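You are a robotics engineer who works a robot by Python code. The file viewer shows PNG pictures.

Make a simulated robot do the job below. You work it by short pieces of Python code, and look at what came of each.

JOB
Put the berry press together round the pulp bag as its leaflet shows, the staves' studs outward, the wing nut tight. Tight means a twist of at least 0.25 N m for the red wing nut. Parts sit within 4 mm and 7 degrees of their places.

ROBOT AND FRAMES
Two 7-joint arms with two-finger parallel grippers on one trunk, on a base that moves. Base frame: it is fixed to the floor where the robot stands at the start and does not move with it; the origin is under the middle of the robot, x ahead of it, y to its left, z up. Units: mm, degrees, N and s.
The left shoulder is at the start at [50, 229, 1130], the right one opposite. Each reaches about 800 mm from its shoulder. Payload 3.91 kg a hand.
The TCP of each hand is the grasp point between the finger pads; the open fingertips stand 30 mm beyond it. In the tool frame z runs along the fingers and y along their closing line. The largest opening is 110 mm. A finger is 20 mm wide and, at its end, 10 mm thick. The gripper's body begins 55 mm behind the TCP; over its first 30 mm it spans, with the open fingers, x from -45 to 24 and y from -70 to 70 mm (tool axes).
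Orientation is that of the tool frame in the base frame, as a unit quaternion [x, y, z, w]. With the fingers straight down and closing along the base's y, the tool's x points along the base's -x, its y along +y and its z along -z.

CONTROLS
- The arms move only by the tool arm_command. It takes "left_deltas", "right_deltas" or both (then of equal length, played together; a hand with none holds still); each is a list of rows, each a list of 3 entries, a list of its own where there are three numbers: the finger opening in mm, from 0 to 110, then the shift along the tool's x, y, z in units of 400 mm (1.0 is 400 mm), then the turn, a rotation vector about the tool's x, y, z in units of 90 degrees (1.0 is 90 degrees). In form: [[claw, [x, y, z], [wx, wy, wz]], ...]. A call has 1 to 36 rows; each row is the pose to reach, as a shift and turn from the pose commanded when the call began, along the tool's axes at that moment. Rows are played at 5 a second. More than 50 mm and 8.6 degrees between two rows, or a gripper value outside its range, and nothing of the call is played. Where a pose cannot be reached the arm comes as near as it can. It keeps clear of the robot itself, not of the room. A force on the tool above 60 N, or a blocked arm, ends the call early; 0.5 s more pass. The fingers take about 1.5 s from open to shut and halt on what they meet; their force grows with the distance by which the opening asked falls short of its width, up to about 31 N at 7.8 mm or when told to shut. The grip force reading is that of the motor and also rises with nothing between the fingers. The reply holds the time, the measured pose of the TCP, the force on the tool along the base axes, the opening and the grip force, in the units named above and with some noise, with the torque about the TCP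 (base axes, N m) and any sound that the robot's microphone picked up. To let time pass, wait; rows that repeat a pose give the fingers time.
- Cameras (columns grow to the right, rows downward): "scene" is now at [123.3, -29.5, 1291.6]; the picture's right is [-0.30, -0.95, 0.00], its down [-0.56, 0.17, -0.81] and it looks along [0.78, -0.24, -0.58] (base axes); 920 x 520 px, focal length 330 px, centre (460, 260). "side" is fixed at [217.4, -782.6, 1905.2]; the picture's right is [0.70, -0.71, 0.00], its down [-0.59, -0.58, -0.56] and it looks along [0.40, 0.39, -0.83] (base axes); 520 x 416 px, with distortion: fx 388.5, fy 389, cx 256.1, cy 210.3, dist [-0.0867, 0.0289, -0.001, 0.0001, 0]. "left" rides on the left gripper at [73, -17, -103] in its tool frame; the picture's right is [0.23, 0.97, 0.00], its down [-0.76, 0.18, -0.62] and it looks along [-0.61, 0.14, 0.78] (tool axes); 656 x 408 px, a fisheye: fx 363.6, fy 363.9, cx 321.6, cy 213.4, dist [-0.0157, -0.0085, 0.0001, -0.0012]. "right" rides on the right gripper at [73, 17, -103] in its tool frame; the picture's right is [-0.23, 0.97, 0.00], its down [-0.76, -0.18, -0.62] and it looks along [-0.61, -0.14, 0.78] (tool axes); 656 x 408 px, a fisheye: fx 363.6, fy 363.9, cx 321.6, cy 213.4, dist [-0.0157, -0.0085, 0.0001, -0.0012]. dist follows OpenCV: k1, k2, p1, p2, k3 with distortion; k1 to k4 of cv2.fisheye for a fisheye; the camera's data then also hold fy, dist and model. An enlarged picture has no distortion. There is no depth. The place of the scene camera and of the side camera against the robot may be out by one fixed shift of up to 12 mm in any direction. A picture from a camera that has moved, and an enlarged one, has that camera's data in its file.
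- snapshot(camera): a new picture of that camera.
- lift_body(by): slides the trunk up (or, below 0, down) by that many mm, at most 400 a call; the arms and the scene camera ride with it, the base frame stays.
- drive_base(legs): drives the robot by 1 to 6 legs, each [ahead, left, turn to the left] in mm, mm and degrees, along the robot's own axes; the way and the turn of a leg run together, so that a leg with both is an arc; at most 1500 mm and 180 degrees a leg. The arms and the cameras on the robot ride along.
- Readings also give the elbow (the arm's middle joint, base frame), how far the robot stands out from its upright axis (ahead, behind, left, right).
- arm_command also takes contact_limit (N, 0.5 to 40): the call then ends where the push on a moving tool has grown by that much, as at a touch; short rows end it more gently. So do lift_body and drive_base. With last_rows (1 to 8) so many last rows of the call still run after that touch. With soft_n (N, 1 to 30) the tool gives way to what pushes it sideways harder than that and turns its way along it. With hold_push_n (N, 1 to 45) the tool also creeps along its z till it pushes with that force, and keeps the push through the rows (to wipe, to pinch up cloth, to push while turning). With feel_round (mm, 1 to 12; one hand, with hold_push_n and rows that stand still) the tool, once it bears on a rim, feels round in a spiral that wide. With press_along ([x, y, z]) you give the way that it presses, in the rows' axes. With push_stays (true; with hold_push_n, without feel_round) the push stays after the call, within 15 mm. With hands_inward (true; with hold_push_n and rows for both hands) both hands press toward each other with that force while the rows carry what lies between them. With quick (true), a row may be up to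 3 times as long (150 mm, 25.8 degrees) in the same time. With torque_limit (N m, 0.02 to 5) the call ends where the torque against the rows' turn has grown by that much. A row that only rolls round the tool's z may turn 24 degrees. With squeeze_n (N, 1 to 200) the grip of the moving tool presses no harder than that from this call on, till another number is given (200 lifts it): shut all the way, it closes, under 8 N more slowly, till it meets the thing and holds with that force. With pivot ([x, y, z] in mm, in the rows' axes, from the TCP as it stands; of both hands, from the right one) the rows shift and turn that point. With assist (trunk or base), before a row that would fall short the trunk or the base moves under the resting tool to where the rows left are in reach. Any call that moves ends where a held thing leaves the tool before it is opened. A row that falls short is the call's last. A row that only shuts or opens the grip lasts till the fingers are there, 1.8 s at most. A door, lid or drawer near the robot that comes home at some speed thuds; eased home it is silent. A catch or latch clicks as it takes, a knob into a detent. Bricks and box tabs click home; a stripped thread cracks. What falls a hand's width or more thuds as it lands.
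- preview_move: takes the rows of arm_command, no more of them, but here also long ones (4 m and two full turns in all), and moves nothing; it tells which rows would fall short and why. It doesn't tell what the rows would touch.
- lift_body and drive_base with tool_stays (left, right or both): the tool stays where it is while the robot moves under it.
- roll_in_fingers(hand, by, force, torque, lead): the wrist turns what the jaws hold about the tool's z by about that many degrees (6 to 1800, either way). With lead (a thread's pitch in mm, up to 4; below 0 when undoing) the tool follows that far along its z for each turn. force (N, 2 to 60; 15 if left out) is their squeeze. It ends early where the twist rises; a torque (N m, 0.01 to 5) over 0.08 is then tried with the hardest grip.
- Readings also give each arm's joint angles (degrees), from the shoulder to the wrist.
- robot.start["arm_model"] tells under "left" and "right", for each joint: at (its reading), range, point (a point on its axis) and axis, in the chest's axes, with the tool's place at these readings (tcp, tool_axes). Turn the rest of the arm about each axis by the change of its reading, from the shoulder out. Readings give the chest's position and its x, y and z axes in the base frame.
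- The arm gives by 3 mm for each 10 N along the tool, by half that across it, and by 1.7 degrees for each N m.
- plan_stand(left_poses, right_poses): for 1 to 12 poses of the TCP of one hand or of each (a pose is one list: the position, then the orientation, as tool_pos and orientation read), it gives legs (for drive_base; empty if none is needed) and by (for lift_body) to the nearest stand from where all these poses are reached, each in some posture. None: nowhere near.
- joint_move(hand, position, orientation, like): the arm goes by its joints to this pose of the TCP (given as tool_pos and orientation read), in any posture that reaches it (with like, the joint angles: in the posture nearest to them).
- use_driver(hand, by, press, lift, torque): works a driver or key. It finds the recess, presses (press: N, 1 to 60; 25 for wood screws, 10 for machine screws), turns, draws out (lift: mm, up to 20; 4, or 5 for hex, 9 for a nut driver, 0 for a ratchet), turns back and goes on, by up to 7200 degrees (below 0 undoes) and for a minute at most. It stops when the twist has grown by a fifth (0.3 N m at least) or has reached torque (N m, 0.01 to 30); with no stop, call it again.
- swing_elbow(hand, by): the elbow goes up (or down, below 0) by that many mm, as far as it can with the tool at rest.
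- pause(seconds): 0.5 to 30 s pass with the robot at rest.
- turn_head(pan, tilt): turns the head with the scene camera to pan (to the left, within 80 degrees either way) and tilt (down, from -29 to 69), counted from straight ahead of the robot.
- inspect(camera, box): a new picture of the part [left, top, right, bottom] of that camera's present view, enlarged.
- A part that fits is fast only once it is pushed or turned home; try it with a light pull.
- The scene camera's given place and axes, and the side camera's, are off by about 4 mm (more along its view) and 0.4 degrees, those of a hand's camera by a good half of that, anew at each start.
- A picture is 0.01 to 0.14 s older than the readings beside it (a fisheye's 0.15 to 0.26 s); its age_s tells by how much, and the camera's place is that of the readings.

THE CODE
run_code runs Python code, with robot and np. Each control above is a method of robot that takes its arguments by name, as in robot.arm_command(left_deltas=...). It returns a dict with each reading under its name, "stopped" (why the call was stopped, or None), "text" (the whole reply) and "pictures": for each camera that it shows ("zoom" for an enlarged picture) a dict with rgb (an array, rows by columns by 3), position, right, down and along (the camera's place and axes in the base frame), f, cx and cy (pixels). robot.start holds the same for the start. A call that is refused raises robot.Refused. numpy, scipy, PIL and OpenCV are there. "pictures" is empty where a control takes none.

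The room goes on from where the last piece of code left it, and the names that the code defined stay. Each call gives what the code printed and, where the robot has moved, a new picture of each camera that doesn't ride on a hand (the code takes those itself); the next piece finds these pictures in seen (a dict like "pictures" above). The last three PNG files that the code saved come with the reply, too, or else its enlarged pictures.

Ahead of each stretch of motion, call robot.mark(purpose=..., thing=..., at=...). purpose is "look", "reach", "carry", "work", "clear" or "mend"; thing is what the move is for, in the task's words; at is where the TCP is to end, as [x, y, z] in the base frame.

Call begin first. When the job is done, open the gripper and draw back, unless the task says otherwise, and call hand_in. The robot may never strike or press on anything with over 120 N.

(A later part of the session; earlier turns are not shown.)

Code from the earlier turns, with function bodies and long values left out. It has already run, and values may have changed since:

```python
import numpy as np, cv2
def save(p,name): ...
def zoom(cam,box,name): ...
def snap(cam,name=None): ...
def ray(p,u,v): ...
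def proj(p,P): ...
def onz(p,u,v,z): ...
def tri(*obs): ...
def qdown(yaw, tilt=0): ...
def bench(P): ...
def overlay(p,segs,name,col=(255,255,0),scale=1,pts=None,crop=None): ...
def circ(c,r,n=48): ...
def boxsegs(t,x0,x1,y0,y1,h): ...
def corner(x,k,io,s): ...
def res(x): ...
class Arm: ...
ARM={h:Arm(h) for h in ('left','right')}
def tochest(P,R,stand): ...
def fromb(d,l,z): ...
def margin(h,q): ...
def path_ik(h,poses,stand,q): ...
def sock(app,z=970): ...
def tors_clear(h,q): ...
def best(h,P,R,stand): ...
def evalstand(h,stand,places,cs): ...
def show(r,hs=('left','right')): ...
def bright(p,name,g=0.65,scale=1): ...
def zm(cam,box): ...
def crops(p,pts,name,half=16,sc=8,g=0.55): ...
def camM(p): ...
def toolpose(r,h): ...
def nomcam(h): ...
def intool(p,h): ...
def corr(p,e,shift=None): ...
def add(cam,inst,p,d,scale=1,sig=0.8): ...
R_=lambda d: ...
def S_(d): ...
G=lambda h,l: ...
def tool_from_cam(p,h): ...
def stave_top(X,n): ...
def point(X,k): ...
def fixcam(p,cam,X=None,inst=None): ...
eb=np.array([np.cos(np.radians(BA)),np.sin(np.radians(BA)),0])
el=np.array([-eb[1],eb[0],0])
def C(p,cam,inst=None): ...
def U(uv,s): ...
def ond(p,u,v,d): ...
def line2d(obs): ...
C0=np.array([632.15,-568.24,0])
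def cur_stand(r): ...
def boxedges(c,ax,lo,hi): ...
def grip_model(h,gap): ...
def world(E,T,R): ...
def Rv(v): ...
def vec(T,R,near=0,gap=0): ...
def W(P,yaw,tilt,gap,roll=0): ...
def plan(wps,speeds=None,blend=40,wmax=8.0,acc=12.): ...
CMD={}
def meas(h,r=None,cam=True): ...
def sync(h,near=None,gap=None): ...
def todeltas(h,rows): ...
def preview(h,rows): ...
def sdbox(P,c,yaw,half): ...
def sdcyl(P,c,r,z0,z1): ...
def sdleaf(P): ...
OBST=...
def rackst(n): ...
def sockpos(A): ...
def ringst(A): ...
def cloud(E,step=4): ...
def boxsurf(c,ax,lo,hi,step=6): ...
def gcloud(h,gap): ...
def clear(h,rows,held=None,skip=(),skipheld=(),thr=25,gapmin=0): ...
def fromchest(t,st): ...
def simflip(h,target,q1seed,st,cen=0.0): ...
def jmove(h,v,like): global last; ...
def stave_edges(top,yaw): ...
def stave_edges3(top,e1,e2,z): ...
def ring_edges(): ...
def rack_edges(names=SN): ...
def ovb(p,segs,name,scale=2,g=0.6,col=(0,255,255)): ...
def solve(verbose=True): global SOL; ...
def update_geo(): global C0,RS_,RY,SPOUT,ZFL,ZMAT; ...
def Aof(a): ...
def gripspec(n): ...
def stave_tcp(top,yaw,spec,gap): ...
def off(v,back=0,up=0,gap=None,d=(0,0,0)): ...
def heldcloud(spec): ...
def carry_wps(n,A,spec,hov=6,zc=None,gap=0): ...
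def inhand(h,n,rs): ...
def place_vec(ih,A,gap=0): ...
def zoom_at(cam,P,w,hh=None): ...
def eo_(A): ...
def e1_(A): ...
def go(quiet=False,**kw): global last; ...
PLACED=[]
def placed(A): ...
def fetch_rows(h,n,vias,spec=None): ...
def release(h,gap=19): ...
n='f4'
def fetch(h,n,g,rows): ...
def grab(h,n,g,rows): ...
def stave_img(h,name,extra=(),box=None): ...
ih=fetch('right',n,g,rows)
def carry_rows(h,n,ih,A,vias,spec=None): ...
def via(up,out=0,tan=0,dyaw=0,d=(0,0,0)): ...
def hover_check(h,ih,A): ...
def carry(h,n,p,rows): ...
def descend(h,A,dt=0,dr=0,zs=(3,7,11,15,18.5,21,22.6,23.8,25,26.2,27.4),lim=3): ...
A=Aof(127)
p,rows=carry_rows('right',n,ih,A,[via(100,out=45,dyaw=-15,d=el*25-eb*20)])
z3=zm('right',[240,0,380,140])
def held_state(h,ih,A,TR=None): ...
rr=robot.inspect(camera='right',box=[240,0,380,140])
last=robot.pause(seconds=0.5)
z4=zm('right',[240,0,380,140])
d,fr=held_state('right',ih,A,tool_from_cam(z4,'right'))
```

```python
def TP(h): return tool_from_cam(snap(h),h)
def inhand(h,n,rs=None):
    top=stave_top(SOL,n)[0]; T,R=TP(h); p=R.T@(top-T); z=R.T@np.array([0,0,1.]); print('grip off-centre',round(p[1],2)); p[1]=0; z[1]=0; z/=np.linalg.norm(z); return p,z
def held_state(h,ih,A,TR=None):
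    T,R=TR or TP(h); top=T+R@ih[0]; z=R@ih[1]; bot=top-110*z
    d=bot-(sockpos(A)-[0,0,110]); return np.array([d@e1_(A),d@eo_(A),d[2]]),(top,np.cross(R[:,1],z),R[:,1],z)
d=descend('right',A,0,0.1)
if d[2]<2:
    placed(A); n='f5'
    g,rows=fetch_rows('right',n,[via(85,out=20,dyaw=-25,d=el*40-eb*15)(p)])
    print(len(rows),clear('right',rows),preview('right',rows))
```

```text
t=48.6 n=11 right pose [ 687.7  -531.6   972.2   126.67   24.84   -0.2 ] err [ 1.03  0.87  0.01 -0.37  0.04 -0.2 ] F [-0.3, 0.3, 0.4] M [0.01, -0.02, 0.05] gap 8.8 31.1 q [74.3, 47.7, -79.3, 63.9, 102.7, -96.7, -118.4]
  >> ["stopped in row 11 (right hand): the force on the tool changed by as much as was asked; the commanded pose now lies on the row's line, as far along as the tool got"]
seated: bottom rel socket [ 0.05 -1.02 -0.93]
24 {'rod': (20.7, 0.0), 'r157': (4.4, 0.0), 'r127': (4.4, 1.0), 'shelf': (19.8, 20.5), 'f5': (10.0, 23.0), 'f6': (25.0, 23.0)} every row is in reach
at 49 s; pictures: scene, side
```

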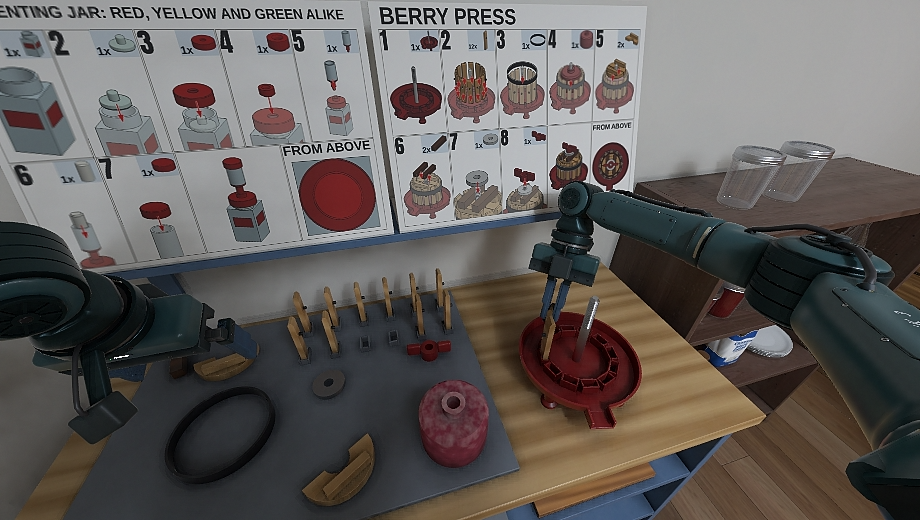

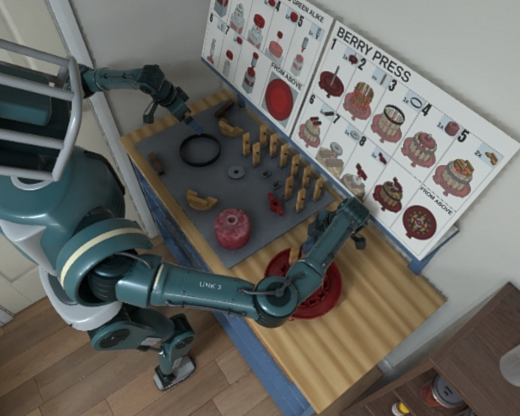

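```python
def gate(h,rows,held=None,skip=(),a=5,b=4,need=11):
    cl=clear(h,rows,held,skip=skip,gapmin=9); mid=clear(h,rows[a:-b],held,skip=skip,gapmin=9,thr=30); pv=preview(h,rows)
    ok=pv=='every row is in reach' and min([v[0] for v in cl.values()]+[99])>1.5 and min([v[0] for v in mid.values()]+[99])>need and cl.get('shelf',(99,))[0]>9
    print('gate',ok,len(rows),cl,'mid',mid,pv); return ok
def put(h,n,A,vias,spec=None):
    global p,rows
    p,rows=carry_rows(h,n,ih,A,vias)
    if not gate(h,rows,heldcloud(spec or gripspec(n)),[n],6,5): return False
    r=carry(h,n,p,rows)
    if r['stopped']: return False
    d,fr=hover_check(h,ih,A)
    if np.abs(d[:2]).max()>2.2: print('OFF'); return False
    d=descend(h,A,-0.5*d[0],-0.5*d[1])
    if d[2]>2: print('NOT SEATED'); return False
    placed(A); return True
ih=fetch('right',n,g,rows); print(ih)
if ih is not None:
    A=Aof(97); ok=put('right',n,A,[via(105,out=40,dyaw=-12,d=el*45-eb*10)])
```

```text
released gap 19.0
t=54.3 n=24 right pose [ 839.7  -319.7   942.5    -8.78   25.04    0.17] err [ 0.9   1.16 -0.03  0.36  0.04  0.17] F [-0.2, 0.4, 1.5] M [0.0, 0.01, -0.02] gap 29.4 0.0 q [75.6, 18.9, -88.2, 68.6, 57.3, -67.8, 57.1]
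t=55.0 n=1 right pose [ 839.7  -319.9   942.5    -8.78   25.04    0.17] err [ 0.9   0.96 -0.03  0.36  0.04  0.17] F [1.1, 0.3, 0.6] M [0.02, -0.01, 0.01] gap 8.9 30.8 q [75.6, 18.9, -88.2, 68.6, 57.2, -67.8, 57.1]
grip off-centre 0.11
(array([-4.57,  0.  ,  3.01]), array([-0.42,  0.  , -0.91]))
gate True 22 {'shelf': (11.9, 2.5), 'held:mat': (6.3, 0.0), 'held:nut': (19.9, 2.5), 'held:r127': (7.2, 18.0), 'r127': (5.0, 21.0), 'held:tray': (4.9, 21.0)} mid {'held:f6': (26.4, 1.0), 'shelf': (29.0, 10.0)} every row is in reach
t=60.0 n=22 right pose [ 697.2  -565.7   994.7    97.22   25.22   -0.05] err [ 0.43 -0.71 -0.82  0.18  0.21 -0.05] F [0.3, -0.3, -0.3] M [-0.01, 0.03, 0.03] gap 8.8 31.4 q [72.3, 54.2, -73.1, 65.7, 104.8, -90.1, -94.9]
bottom rel socket (tang,out,z) [-0.86 -0.17 23.86]
t=62.7 n=11 right pose [ 697.6  -564.1   972.3    97.12   25.04   -0.08] err [ 0.8   0.45 -0.    0.09  0.04 -0.08] F [0.0, -0.4, 0.2] M [-0.04, 0.01, 0.0] gap 8.8 30.4 q [69.9, 53.6, -73.1, 64.8, 104.2, -88.0, -96.3]
  >> ["stopped in row 11 (right hand): the force on the tool changed by as much as was asked; the commanded pose now lies on the row's line, as far along as the tool got"]
seated: bottom rel socket [ 0.91 -0.3   1.46]
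at 63 s; pictures: scene, side, a.png
```

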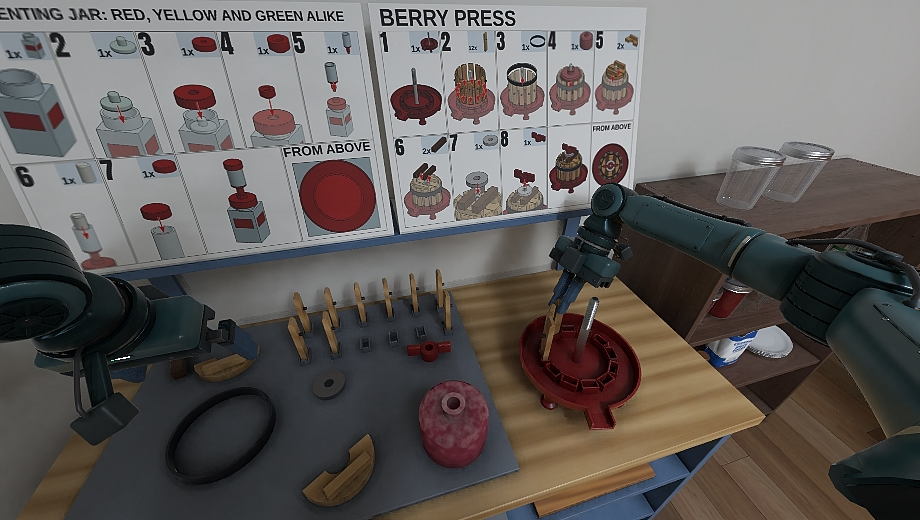

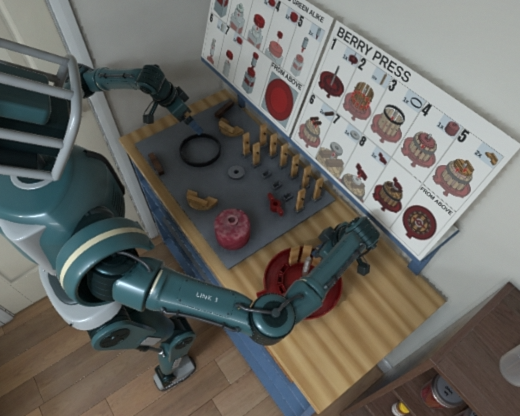

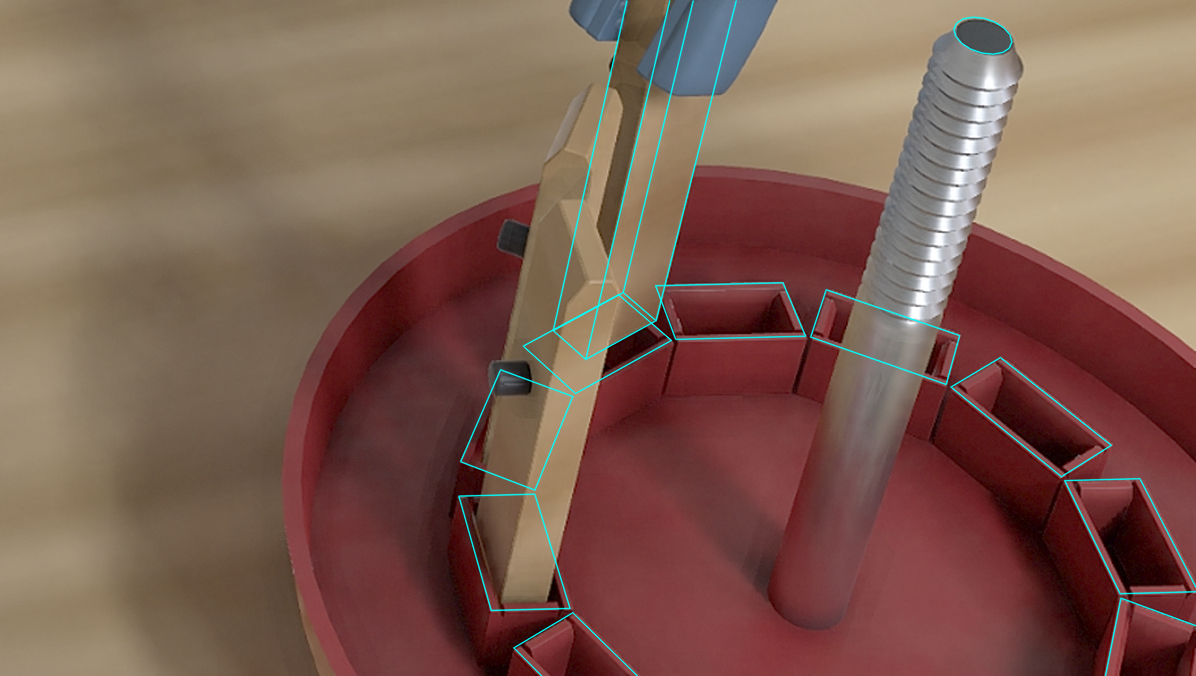

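```python
def TP(h):
    c=CMD[h]; a=vec(*tool_from_cam(snap(h),h),c[3]); b=vec(*toolpose(last,h),c[3])
    if np.linalg.norm((a+b)[:3]/2-c[:3])>2.5: v=(a+b)/2
    else: v=0.4*c+0.3*a+0.3*b
    return v[:3],Rv(v)
def put(h,n,A,vias,spec=None):
    global p,rows
    p,rows=carry_rows(h,n,ih,A,vias)
    if not gate(h,rows,heldcloud(spec or gripspec(n)),[n],6,5): return False
    r=carry(h,n,p,rows)
    if r['stopped']: return False
    d,fr=hover_check(h,ih,A)
    if np.abs(d[:2]).max()>2.2: print('OFF'); return False
    d=descend(h,A,-0.7*d[0],-0.7*d[1])
    if d[2]>2.5: print('NOT SEATED'); return False
    placed(A); return True
n='f6'
g,rows=fetch_rows('right',n,[via(85,out=15,dyaw=-25,d=el*45-eb*5)(p)])
if gate('right',rows,skip=[],a=4,b=4):
    ih=fetch('right',n,g,rows); print(ih)
    if ih is not None:
        A=Aof(67); ok=put('right',n,A,[via(140,out=25,tan=22,dyaw=-8)])
```

```text
gate True 21 {'rod': (20.4, 0.0), 'r127': (4.2, 0.5), 'r97': (4.4, 0.0), 'shelf': (19.7, 20.0), 'f6': (10.0, 20.0)} mid {'shelf': (29.7, 12.0)} every row is in reach
released gap 18.9
t=67.9 n=21 right pose [ 829.8  -379.9   942.4    -9.01   24.79    0.13] err [ 0.49  0.2  -0.13  0.13 -0.21  0.13] F [0.3, -0.3, -1.1] M [0.01, 0.0, 0.01] gap 29.3 0.1 q [72.4, 27.4, -83.4, 73.3, 55.9, -67.8, 52.2]
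t=68.6 n=1 right pose [ 829.8  -380.1   942.3    -9.01   24.79    0.13] err [ 0.49 -0.   -0.23  0.13 -0.21  0.13] F [0.2, -0.3, -0.6] M [-0.04, 0.0, -0.02] gap 9.2 30.9 q [72.4, 27.4, -83.4, 73.3, 55.9, -67.8, 52.2]
grip off-centre 0.54
(array([-4.38,  0.  ,  3.58]), array([-0.42,  0.  , -0.91]))
gate True 19 {'shelf': (11.8, 2.5), 'held:mat': (6.2, 0.0), 'held:r97': (7.5, 14.0), 'r97': (5.3, 18.0), 'held:tray': (5.5, 18.0)} mid {'held:r97': (16.5, 7.0)} every row is in reach
t=72.8 n=19 right pose [ 689.5  -598.4   996.     66.94   24.56   -0.1 ] err [ 0.2  -0.37 -0.12 -0.1  -0.33 -0.1 ] F [-0.6, -0.1, -0.2] M [-0.02, 0.0, 0.01] gap 9.2 30.7 q [67.3, 64.0, -69.2, 75.4, 103.2, -77.7, -67.6]
bottom rel socket (tang,out,z) [-0.6  -0.11 23.93]
t=75.3 n=11 right pose [ 690.1  -598.    973.5    66.85   24.67   -0.05] err [ 0.56 -0.33  0.01 -0.19 -0.22 -0.05] F [0.3, 0.3, 0.4] M [0.02, -0.02, -0.03] gap 9.2 30.5 q [64.7, 63.0, -69.4, 74.1, 102.9, -75.1, -69.1]
  >> ["stopped in row 10 (right hand): the force on the tool changed by as much as was asked; the commanded pose now lies on the row's line, as far along as the tool got"]
seated: bottom rel socket [-0.41 -0.01  1.12]
at 75 s; pictures: scene, side, a.png
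```

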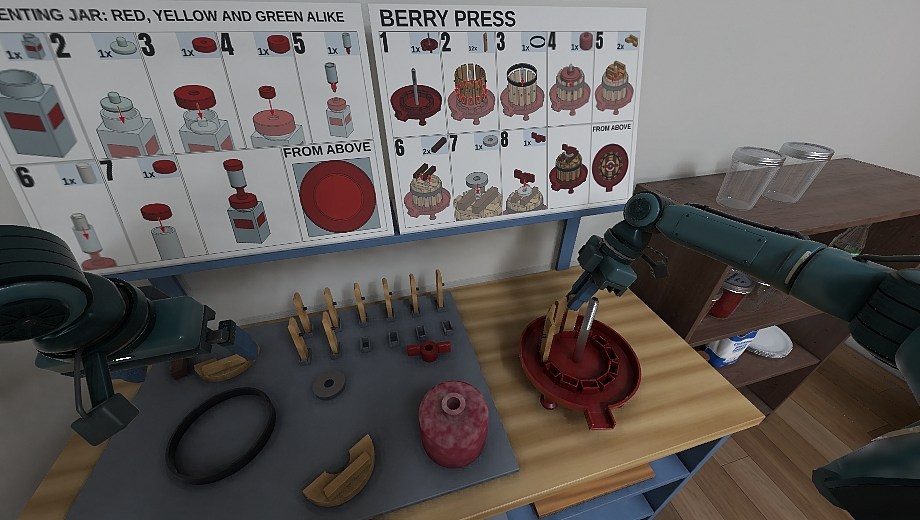

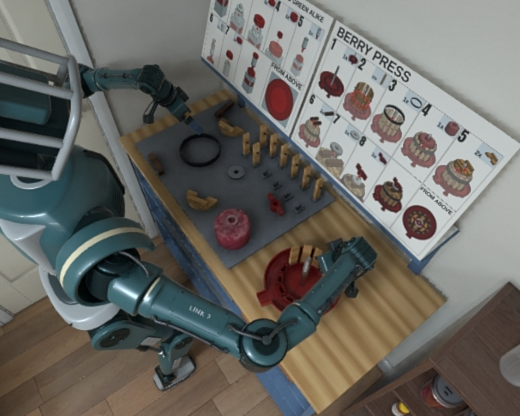

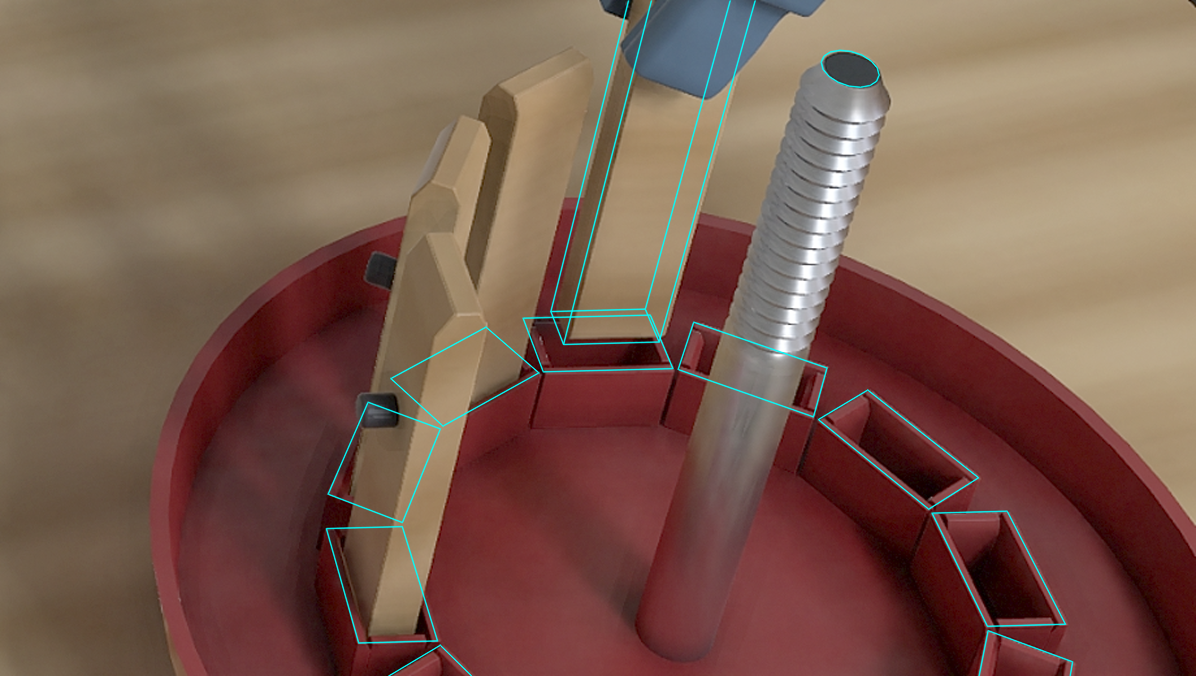

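```python
def armclear(h,rows,q=None):
    st=cur_stand(last); q=np.array(last[h+'_joint angles']) if q is None else q; res={}; mm=99
    for i,v in enumerate(rows):
        q,e=ARM[h].ik(*tochest(v[:3],Rv(v),st),q,it=7,cen=0.02); t,r_,P,Ax=ARM[h].fk(q,True); mm=min(mm,margin(h,q).min())
        S,E,Wr=[fromchest(P[k],st) for k in (1,3,5)]
        pts=np.vstack([np.linspace(S,E,12),np.linspace(E,Wr,14)])
        for k,f in OBST.items():
            d=f(pts).min()-55
            if d<res.get(k,(45,))[0]: res[k]=(round(float(d)),i)
    return res,round(float(mm)),q.round(),bench(E).round()
print(bench(last['right_elbow']))
n='b6'; spec=gripspec(n)
v1=via(100,out=5,dyaw=-25,d=el*60)(p); v1[4]=35
g,rows=fetch_rows('right',n,[v1])
gate('right',rows); print(armclear('right',rows))
for v in rows[::2]: print(bench(v[:3]).round(),v[3:5].round())
```

```text
[ 459.61 -592.97 1174.6 ]
gate True 19 {'rod': (21.7, 0.0), 'r97': (4.3, 0.0), 'r67': (4.4, 0.0), 'b6': (10.0, 18.0), 'b5': (25.0, 18.0)} mid {'shelf': (29.8, 9.0)} every row is in reach
({'shelf': (39, 18)}, 36, array([ 62.,  24., -75.,  67.,  20., -49.,  63.]), array([ 569., -431., 1102.]))
[ 777. -479.  981.] [67. 25.]
[ 777. -475. 1018.] [65. 26.]
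[ 779. -447. 1046.] [53. 30.]
[ 789. -406. 1060.] [39. 36.]
[ 807. -357. 1050.] [24. 41.]
[ 828. -305. 1032.] [ 9. 46.]
[ 854. -255. 1010.] [-5. 51.]
[ 893. -242.  980.] [-9. 52.]
[ 927. -242.  953.] [-9. 52.]
[ 948. -242.  937.] [-9. 52.]
at 75 s; pictures: scene, side
```

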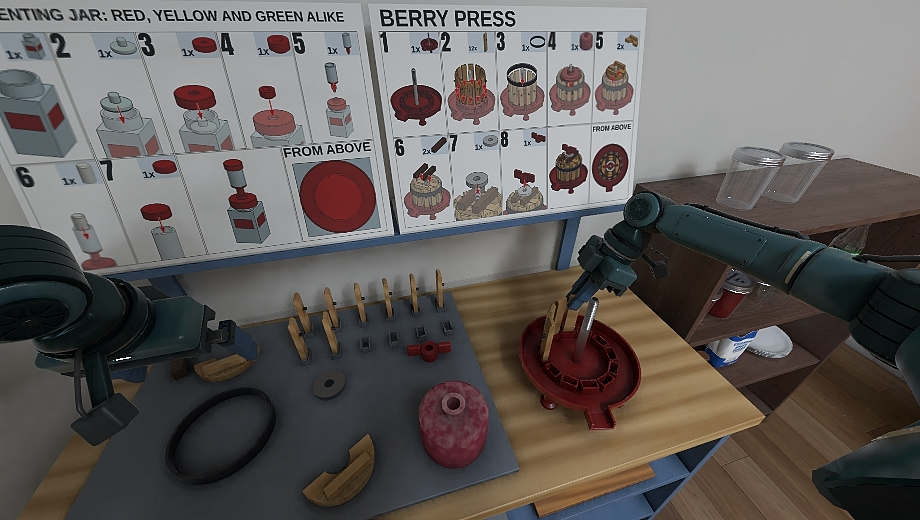

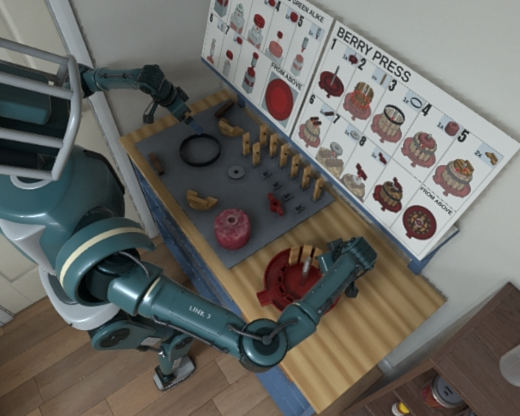

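```python
ih=fetch('right',n,g,rows); print(ih,bench(last['right_elbow']))
stave_img('right','a.png')
A=Aof(37)
p,rows=carry_rows('right',n,ih,A,[via(150,out=-20,dyaw=-15,d=el*90+eb*25),via(150,out=12,tan=12,dyaw=-3)])
gate('right',rows,heldcloud(spec),[n],6,5); print(armclear('right',rows))
for v in rows[::2]: print(bench(v[:3]).round(),v[3:5].round())
```

```text
released gap 19.3
t=80.2 n=19 right pose [ 896.7  -391.4   938.     -9.02   51.9     0.08] err [ 0.3  -0.33  1.22  0.12 -0.1   0.08] F [-0.1, -0.7, 0.1] M [-0.01, -0.01, 0.0] gap 29.5 0.0 q [60.3, 23.8, -72.9, 67.3, 19.3, -49.6, 61.7]
t=80.9 n=1 right pose [ 896.7  -391.4   937.9    -9.02   51.9     0.08] err [ 0.3  -0.33  1.12  0.12 -0.1   0.08] F [-0.4, -0.4, 0.7] M [0.0, 0.0, -0.01] gap 9.2 31.3 q [60.3, 23.8, -72.9, 67.3, 19.3, -49.6, 61.7]
grip off-centre -0.02
(array([-10.71,   0.  ,   7.49]), array([-0.79,  0.  , -0.62])) [ 568.54 -430.22 1100.6 ]
gate True 19 {'shelf': (12.2, 3.0), 'held:mat': (6.3, 0.0), 'held:r67': (4.9, 13.5), 'r67': (9.1, 18.0), 'held:tray': (6.0, 18.0)} mid {'held:r67': (17.7, 7.0)} every row is in reach
({'shelf': (37, 1)}, 26, array([ 50.,  83., -69.,  88., 138., -39., -72.]), array([ 366., -635., 1206.]))
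[ 948. -242.  943.] [-9. 52.]
[ 939. -242.  963.] [-9. 52.]
[ 895. -242.  997.] [-9. 52.]
[ 846. -252. 1036.] [-7. 52.]
[ 807. -315. 1073.] [ 5. 52.]
[ 775. -390. 1106.] [18. 52.]
[ 768. -476. 1116.] [30. 52.]
[ 760. -512. 1060.] [36. 52.]
[ 753. -513. 1010.] [37. 52.]
[ 753. -513.  991.] [37. 52.]
at 81 s; pictures: scene, side, a.png
```

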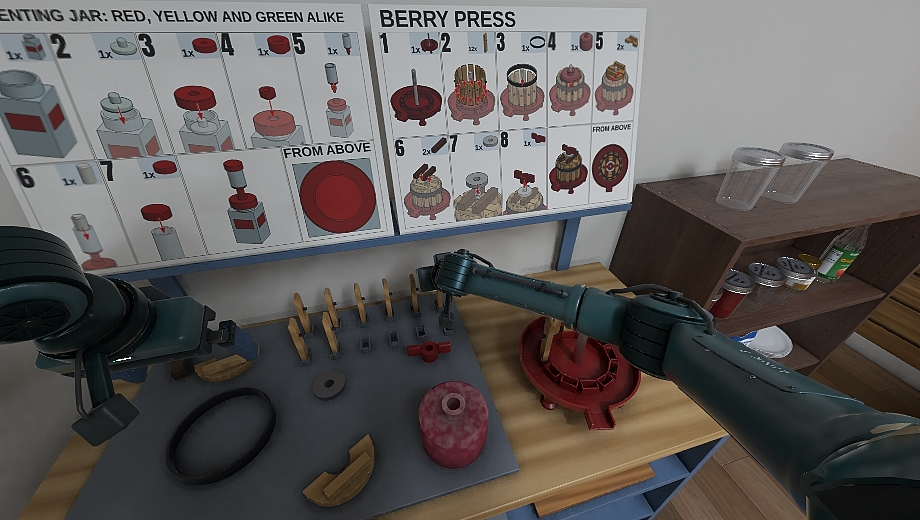

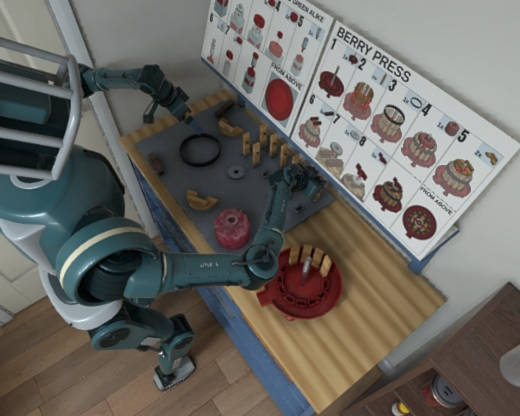

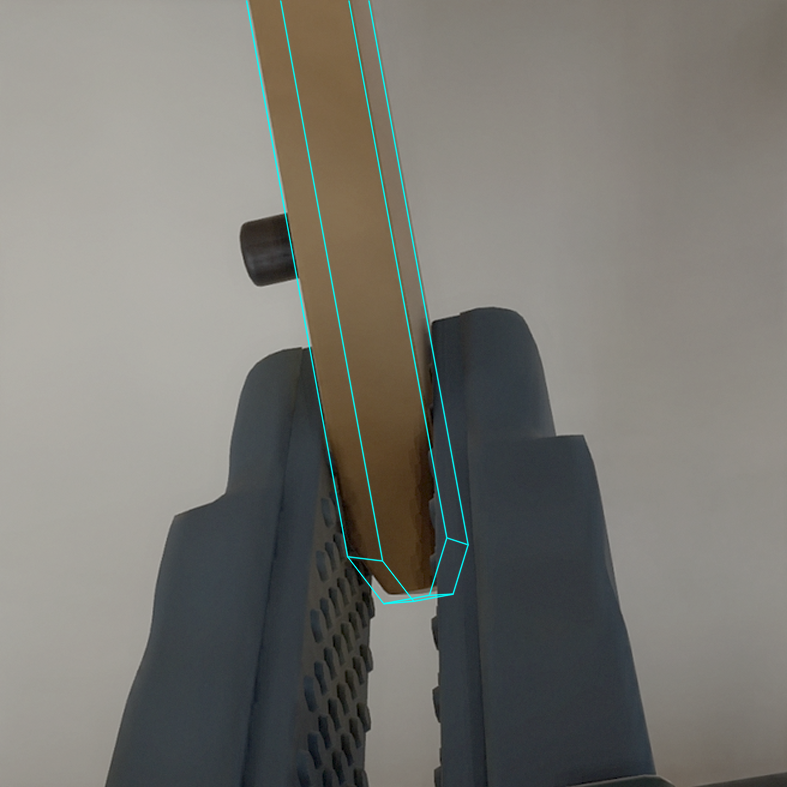

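```python
ok=put('right',n,A,[via(150,out=-20,dyaw=-15,d=el*90+eb*25),via(150,out=12,tan=-8,dyaw=-2)])
```

```text
gate True 19 {'shelf': (12.2, 2.0), 'held:mat': (6.4, 0.0), 'held:r67': (9.8, 18.0), 'r67': (9.1, 18.0), 'held:tray': (6.0, 18.0)} mid {'held:r67': (24.1, 7.0)} every row is in reach
t=85.1 n=19 right pose [ 661.8  -626.7   990.6    36.53   51.96   -0.37] err [ 1.05  0.37 -0.31 -0.51  0.03 -0.37] F [0.7, -0.7, -0.9] M [0.0, -0.02, -0.01] gap 9.2 31.1 q [49.0, 82.7, -67.7, 88.2, 137.7, -39.3, -71.4]
bottom rel socket (tang,out,z) [ 0.67 -0.05 23.68]
t=87.6 n=11 right pose [ 659.8  -626.8   967.3    36.71   52.04   -0.24] err [-0.59  0.58  0.01 -0.32  0.11 -0.24] F [0.6, 0.0, 0.5] M [0.02, -0.01, 0.03] gap 9.2 31.2 q [46.2, 81.1, -67.8, 86.3, 140.1, -37.8, -75.6]
  >> ["stopped in row 10 (right hand): the force on the tool changed by as much as was asked; the commanded pose now lies on the row's line, as far along as the tool got"]
seated: bottom rel socket [-0.35 -0.5   0.38]
at 88 s; pictures: scene, side, a.png
```

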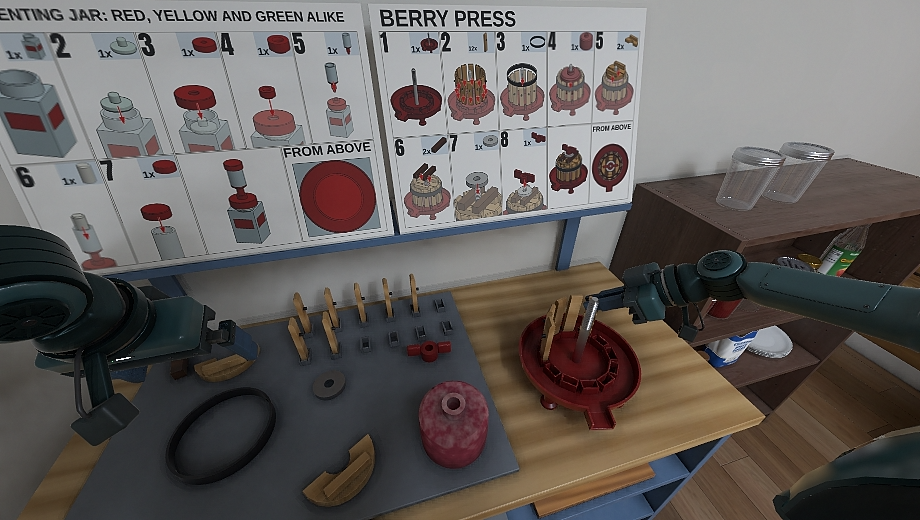

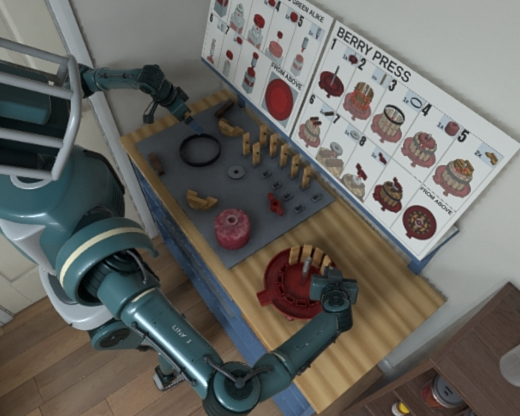

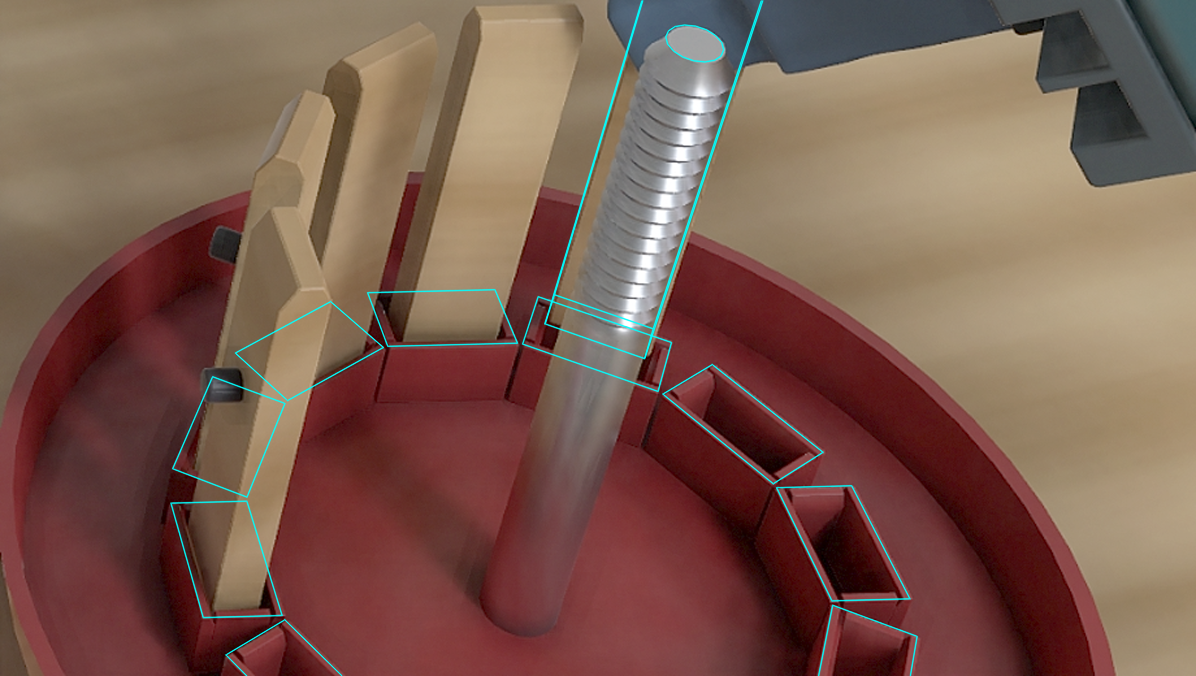

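```python
def put(h,n,A,vias,spec=None):
    global p,rows
    p,rows=carry_rows(h,n,ih,A,vias)
    ac=armclear(h,rows); print('arm',ac)
    if not gate(h,rows,heldcloud(spec or gripspec(n)),[n],6,5) or min([v[0] for v in ac[0].values()]+[99])<15: return False
    r=carry(h,n,p,rows)
    if r['stopped']: return False
    d,fr=hover_check(h,ih,A)
    if np.abs(d[:2]).max()>2.2: print('OFF'); return False
    d=descend(h,A,-0.5*d[0],-0.5*d[1])
    if d[2]>2.5: print('NOT SEATED'); return False
    placed(A); return True
def get(h,n,vias):
    global g,rows
    g,rows=fetch_rows(h,n,vias); ac=armclear(h,rows); print('arm',ac)
    if not gate(h,rows) or min([v[0] for v in ac[0].values()]+[99])<15: return None
    return fetch(h,n,g,rows)
n='b5'
ih=get('right',n,[via(115,dyaw=-6,d=el*15)(p),via(115,dyaw=-25,d=el*150+eb*20)(p)])
if ih is not None:
    A=Aof(7); ok=put('right',n,A,[via(175,dyaw=-6,d=el*150+eb*35),via(175,out=10,tan=-6)])
```

```text
arm ({'shelf': (39, 17)}, 25, array([ 61.,  15., -72.,  62.,  16., -53.,  64.]), array([ 578., -384., 1092.]))
gate True 18 {'r67': (4.2, 0.0), 'r37': (4.5, 1.0), 'b5': (10.0, 17.0)} mid {} every row is in reach
released gap 19.2
t=92.3 n=18 right pose [ 908.1  -332.1   936.     -9.12   52.01    0.15] err [ 2.12 -0.24 -0.78  0.03  0.01  0.15] F [0.3, 0.4, -0.4] M [-0.03, 0.01, -0.02] gap 28.9 0.0 q [59.9, 14.6, -70.8, 61.9, 14.8, -52.9, 62.7]
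t=93.0 n=1 right pose [ 907.7  -331.9   936.3    -9.12   52.01    0.15] err [ 1.72 -0.04 -0.48  0.03  0.01  0.15] F [-0.3, -0.2, 1.1] M [-0.01, -0.02, -0.03] gap 9.2 30.9 q [59.9, 14.6, -70.8, 62.0, 14.8, -53.0, 62.7]
grip off-centre 0.38
arm ({'shelf': (37, 1)}, 18, array([ 44.,  94., -71., 111.,  66., -12.,  19.]), array([ 321., -642., 1244.]))
gate True 22 {'shelf': (12.3, 3.0), 'held:mat': (6.2, 0.0), 'held:rod': (20.7, 13.5), 'held:r37': (9.4, 21.0), 'r37': (8.2, 21.0), 'held:tray': (5.1, 21.0)} mid {'held:rod': (20.7, 7.5), 'held:r37': (21.2, 10.0)} every row is in reach
t=97.8 n=22 right pose [ 626.7  -632.4   989.6     6.81   51.79    0.12] err [-0.76  1.27 -0.37 -0.22 -0.17  0.12] F [0.7, 0.2, -0.5] M [-0.01, 0.01, 0.0] gap 9.2 31.1 q [46.2, 94.1, -73.4, 111.1, 65.2, -12.6, 19.9]
bottom rel socket (tang,out,z) [-0.91 -0.97 23.75]
t=100.3 n=11 right pose [ 627.7  -633.1   967.3     6.81   51.79    0.12] err [-0.27  0.99 -0.01 -0.22 -0.17  0.12] F [0.9, -0.5, 1.0] M [0.03, -0.03, 0.04] gap 9.2 31.0 q [45.1, 92.0, -75.4, 108.6, 58.2, -9.9, 25.4]
  >> ["stopped in row 10 (right hand): the force on the tool changed by as much as was asked; the commanded pose now lies on the row's line, as far along as the tool got"]
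seated: bottom rel socket [ 0.13 -0.04  1.43]
at 100 s; pictures: scene, side, a.png
```

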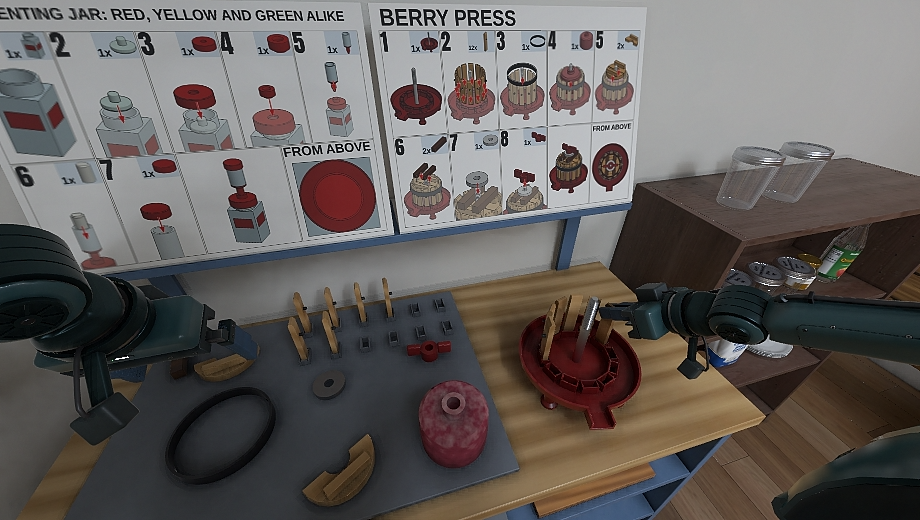

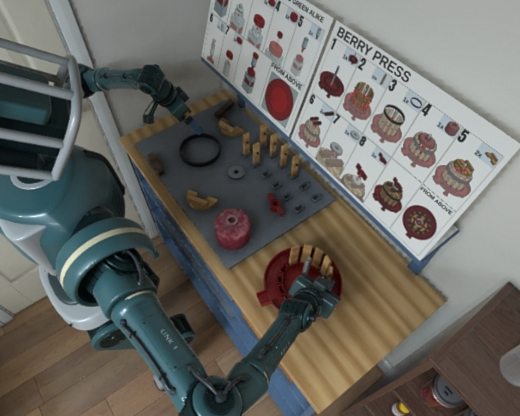

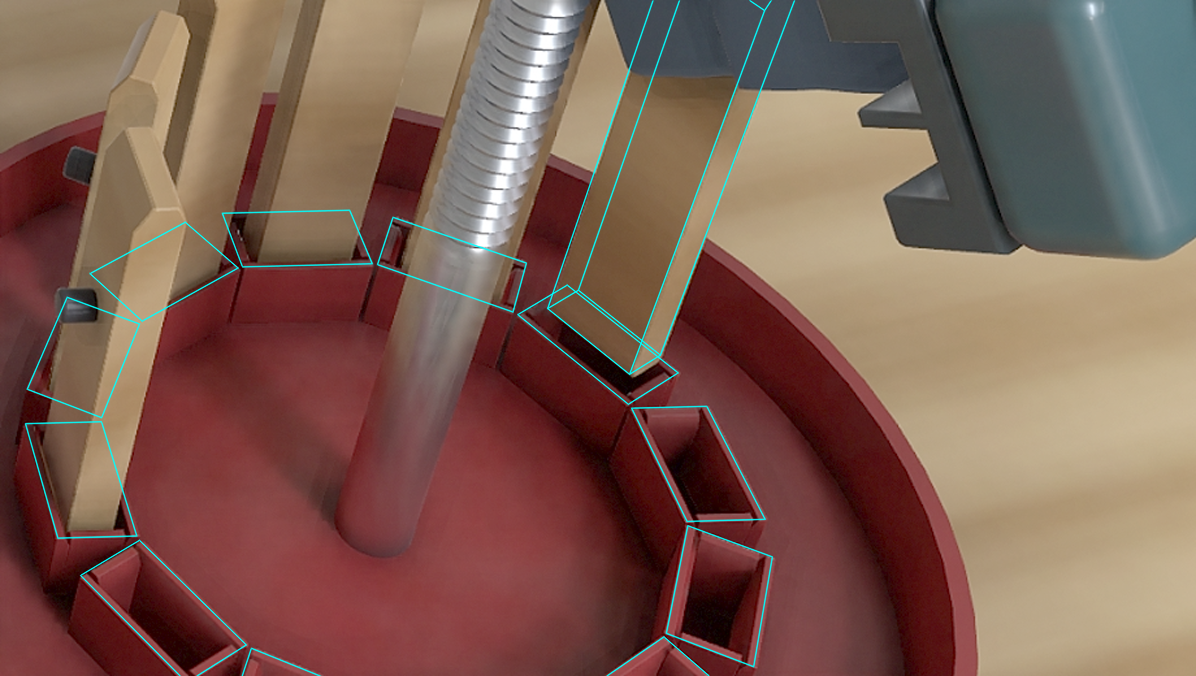

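```python
n='b4'
ih=get('right',n,[via(115,d=el*10+eb*10)(p),via(115,dyaw=-8,d=el*170+eb*40)(p)])
if ih is not None:
    A=Aof(-23); ok=put('right',n,A,[via(180,dyaw=10,d=el*170+eb*55),via(180,out=8,tan=-5,dyaw=2)])
```

```text
arm ({'shelf': (39, 19)}, 18, array([ 62.,   5., -73.,  54.,  13., -54.,  66.]), array([ 586., -332., 1093.]))
gate True 20 {'r37': (2.8, 0.0), 'r7': (4.0, 0.0), 'b4': (10.0, 19.0)} mid {'shelf': (30.0, 10.0)} every row is in reach
released gap 19.1
t=105.2 n=20 right pose [ 915.3  -273.7   937.4    -8.84   51.75    0.17] err [-0.14 -1.18  0.62  0.3  -0.25  0.17] F [0.5, -0.4, 0.9] M [0.01, 0.02, -0.03] gap 30.4 0.0 q [61.5, 4.9, -71.9, 53.6, 12.9, -54.0, 64.5]
t=106.0 n=1 right pose [ 915.3  -273.6   937.4    -8.84   51.75    0.17] err [-0.14 -1.08  0.62  0.3  -0.25  0.17] F [0.1, 0.3, 0.1] M [-0.02, 0.02, 0.0] gap 8.9 31.0 q [61.5, 4.9, -71.9, 53.6, 12.9, -54.0, 64.6]
grip off-centre 0.41
arm ({'shelf': (38, 1)}, 9, array([ 40.,  94., -70., 128.,  13., -47.,  90.]), array([ 324., -642., 1241.]))
gate True 23 {'shelf': (12.4, 2.0), 'held:mat': (6.4, 0.0), 'held:rod': (21.7, 14.5), 'held:r7': (9.7, 22.0), 'r7': (8.9, 22.0), 'held:tray': (5.8, 22.0)} mid {'held:rod': (21.7, 8.5), 'held:r7': (24.2, 11.0)} every row is in reach
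t=111.0 n=23 right pose [ 594.7  -620.6   989.3   -22.97   51.82    0.01] err [-0.06  2.1  -1.41 -0.01  0.01  0.01] F [-0.6, 0.4, -0.5] M [-0.01, 0.0, -0.02] gap 8.9 30.8 q [39.7, 93.2, -69.8, 127.2, 12.5, -47.0, 90.2]
bottom rel socket (tang,out,z) [-0.13 -0.71 23.44]
t=113.3 n=11 right pose [ 595.3  -623.1   967.2   -22.89   51.84    0.17] err [ 0.62 -0.05  0.01  0.07  0.03  0.17] F [0.4, 0.7, 0.7] M [0.0, -0.01, 0.04] gap 8.9 31.2 q [37.8, 91.2, -71.6, 125.0, 7.4, -46.2, 93.8]
  >> ["stopped in row 9 (right hand): the force on the tool changed by as much as was asked; the commanded pose now lies on the row's line, as far along as the tool got"]
seated: bottom rel socket [-0.02  0.61  0.33]
at 113 s; pictures: scene, side, a.png
```

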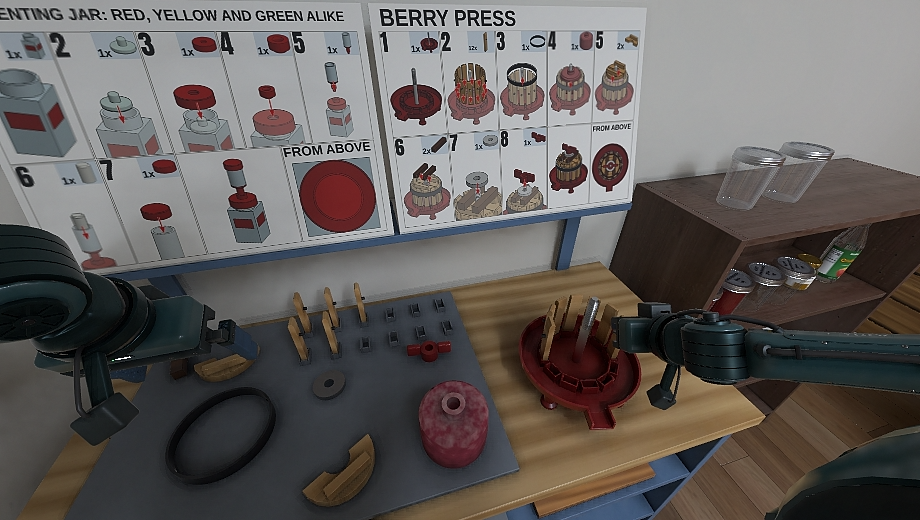

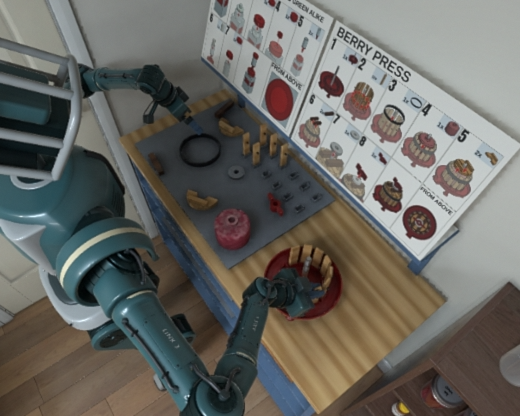

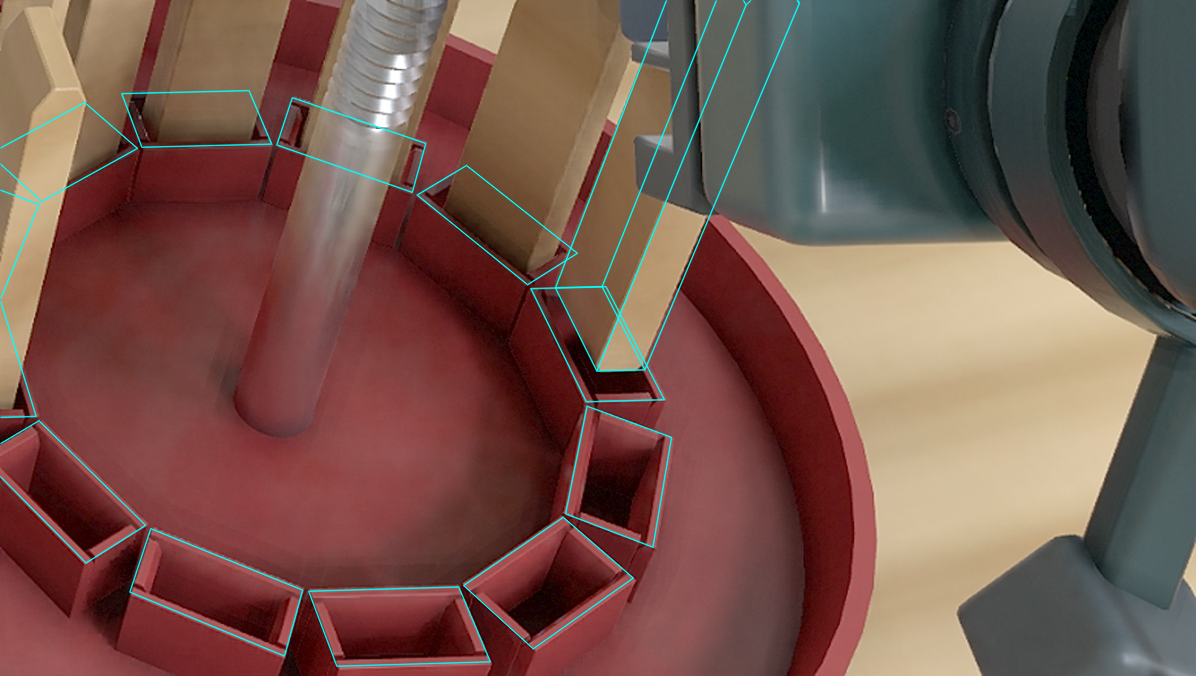

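```python
v=off(CMD['right'],gap=19); 
park=W(fromb(665,-560,1075),-15,30,40)
rows=plan([v,off(v,up=42),park],[18,40],blend=[14])
if gate('right',rows,a=3,b=1):
    robot.mark(purpose='clear',thing='stave',at=park[:3].tolist())
    release('right'); r=go(right=rows)
for l,hd in ((-170,-30),(-200,-25),(-200,-20)):
    s_=(247,l,hd,1240)
    print(l,hd,'L',evalstand('left',s_,[(-173,25),(-143,25),(-113,52),(-83,52),(-53,52),(-23,0),(-113,0),(67,0)],[0,2]))
zs1=zoom_at('scene',np.r_[C0[:2],930],200); ovb(C(zs1,'scene'),sum([stave_edges(sockpos(a),a)[:2] for a in PLACED],[]),'a.png',scale=1.4)
sp1=zm('scene',[155,320,345,490]); bright(sp1,'b.png',scale=1.6)
sp2=zm('scene',[290,335,500,515]); bright(sp2,'c.png',scale=1.6)
```

```text
gate True 8 {'r7': (3.4, 0.0), 'r-23': (4.1, 0.0)} mid {'r-23': (29.5, 0.0)} every row is in reach
t=116.3 n=8 right pose [ 565.2  -659.1  1074.2   -15.04   29.9    -0.21] err [-1.02  0.61 -0.8  -0.04 -0.1  -0.21] F [1.1, 0.3, 0.3] M [0.02, 0.0, 0.0] gap 40.1 0.1 q [41.4, 104.5, -48.3, 119.5, 80.9, -53.3, 32.6]
-170 -30 L [41 47 41 47 25 38 43 38 31  2 28 -6]
-200 -25 L [45 52 44 51 24 37 42 37 30  4 27  1]
-200 -20 L [ 49  55  49  55  22  35  45  38  24 -11  19  -8]
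at 116 s; pictures: scene, side, a.png, b.png, c.png
```

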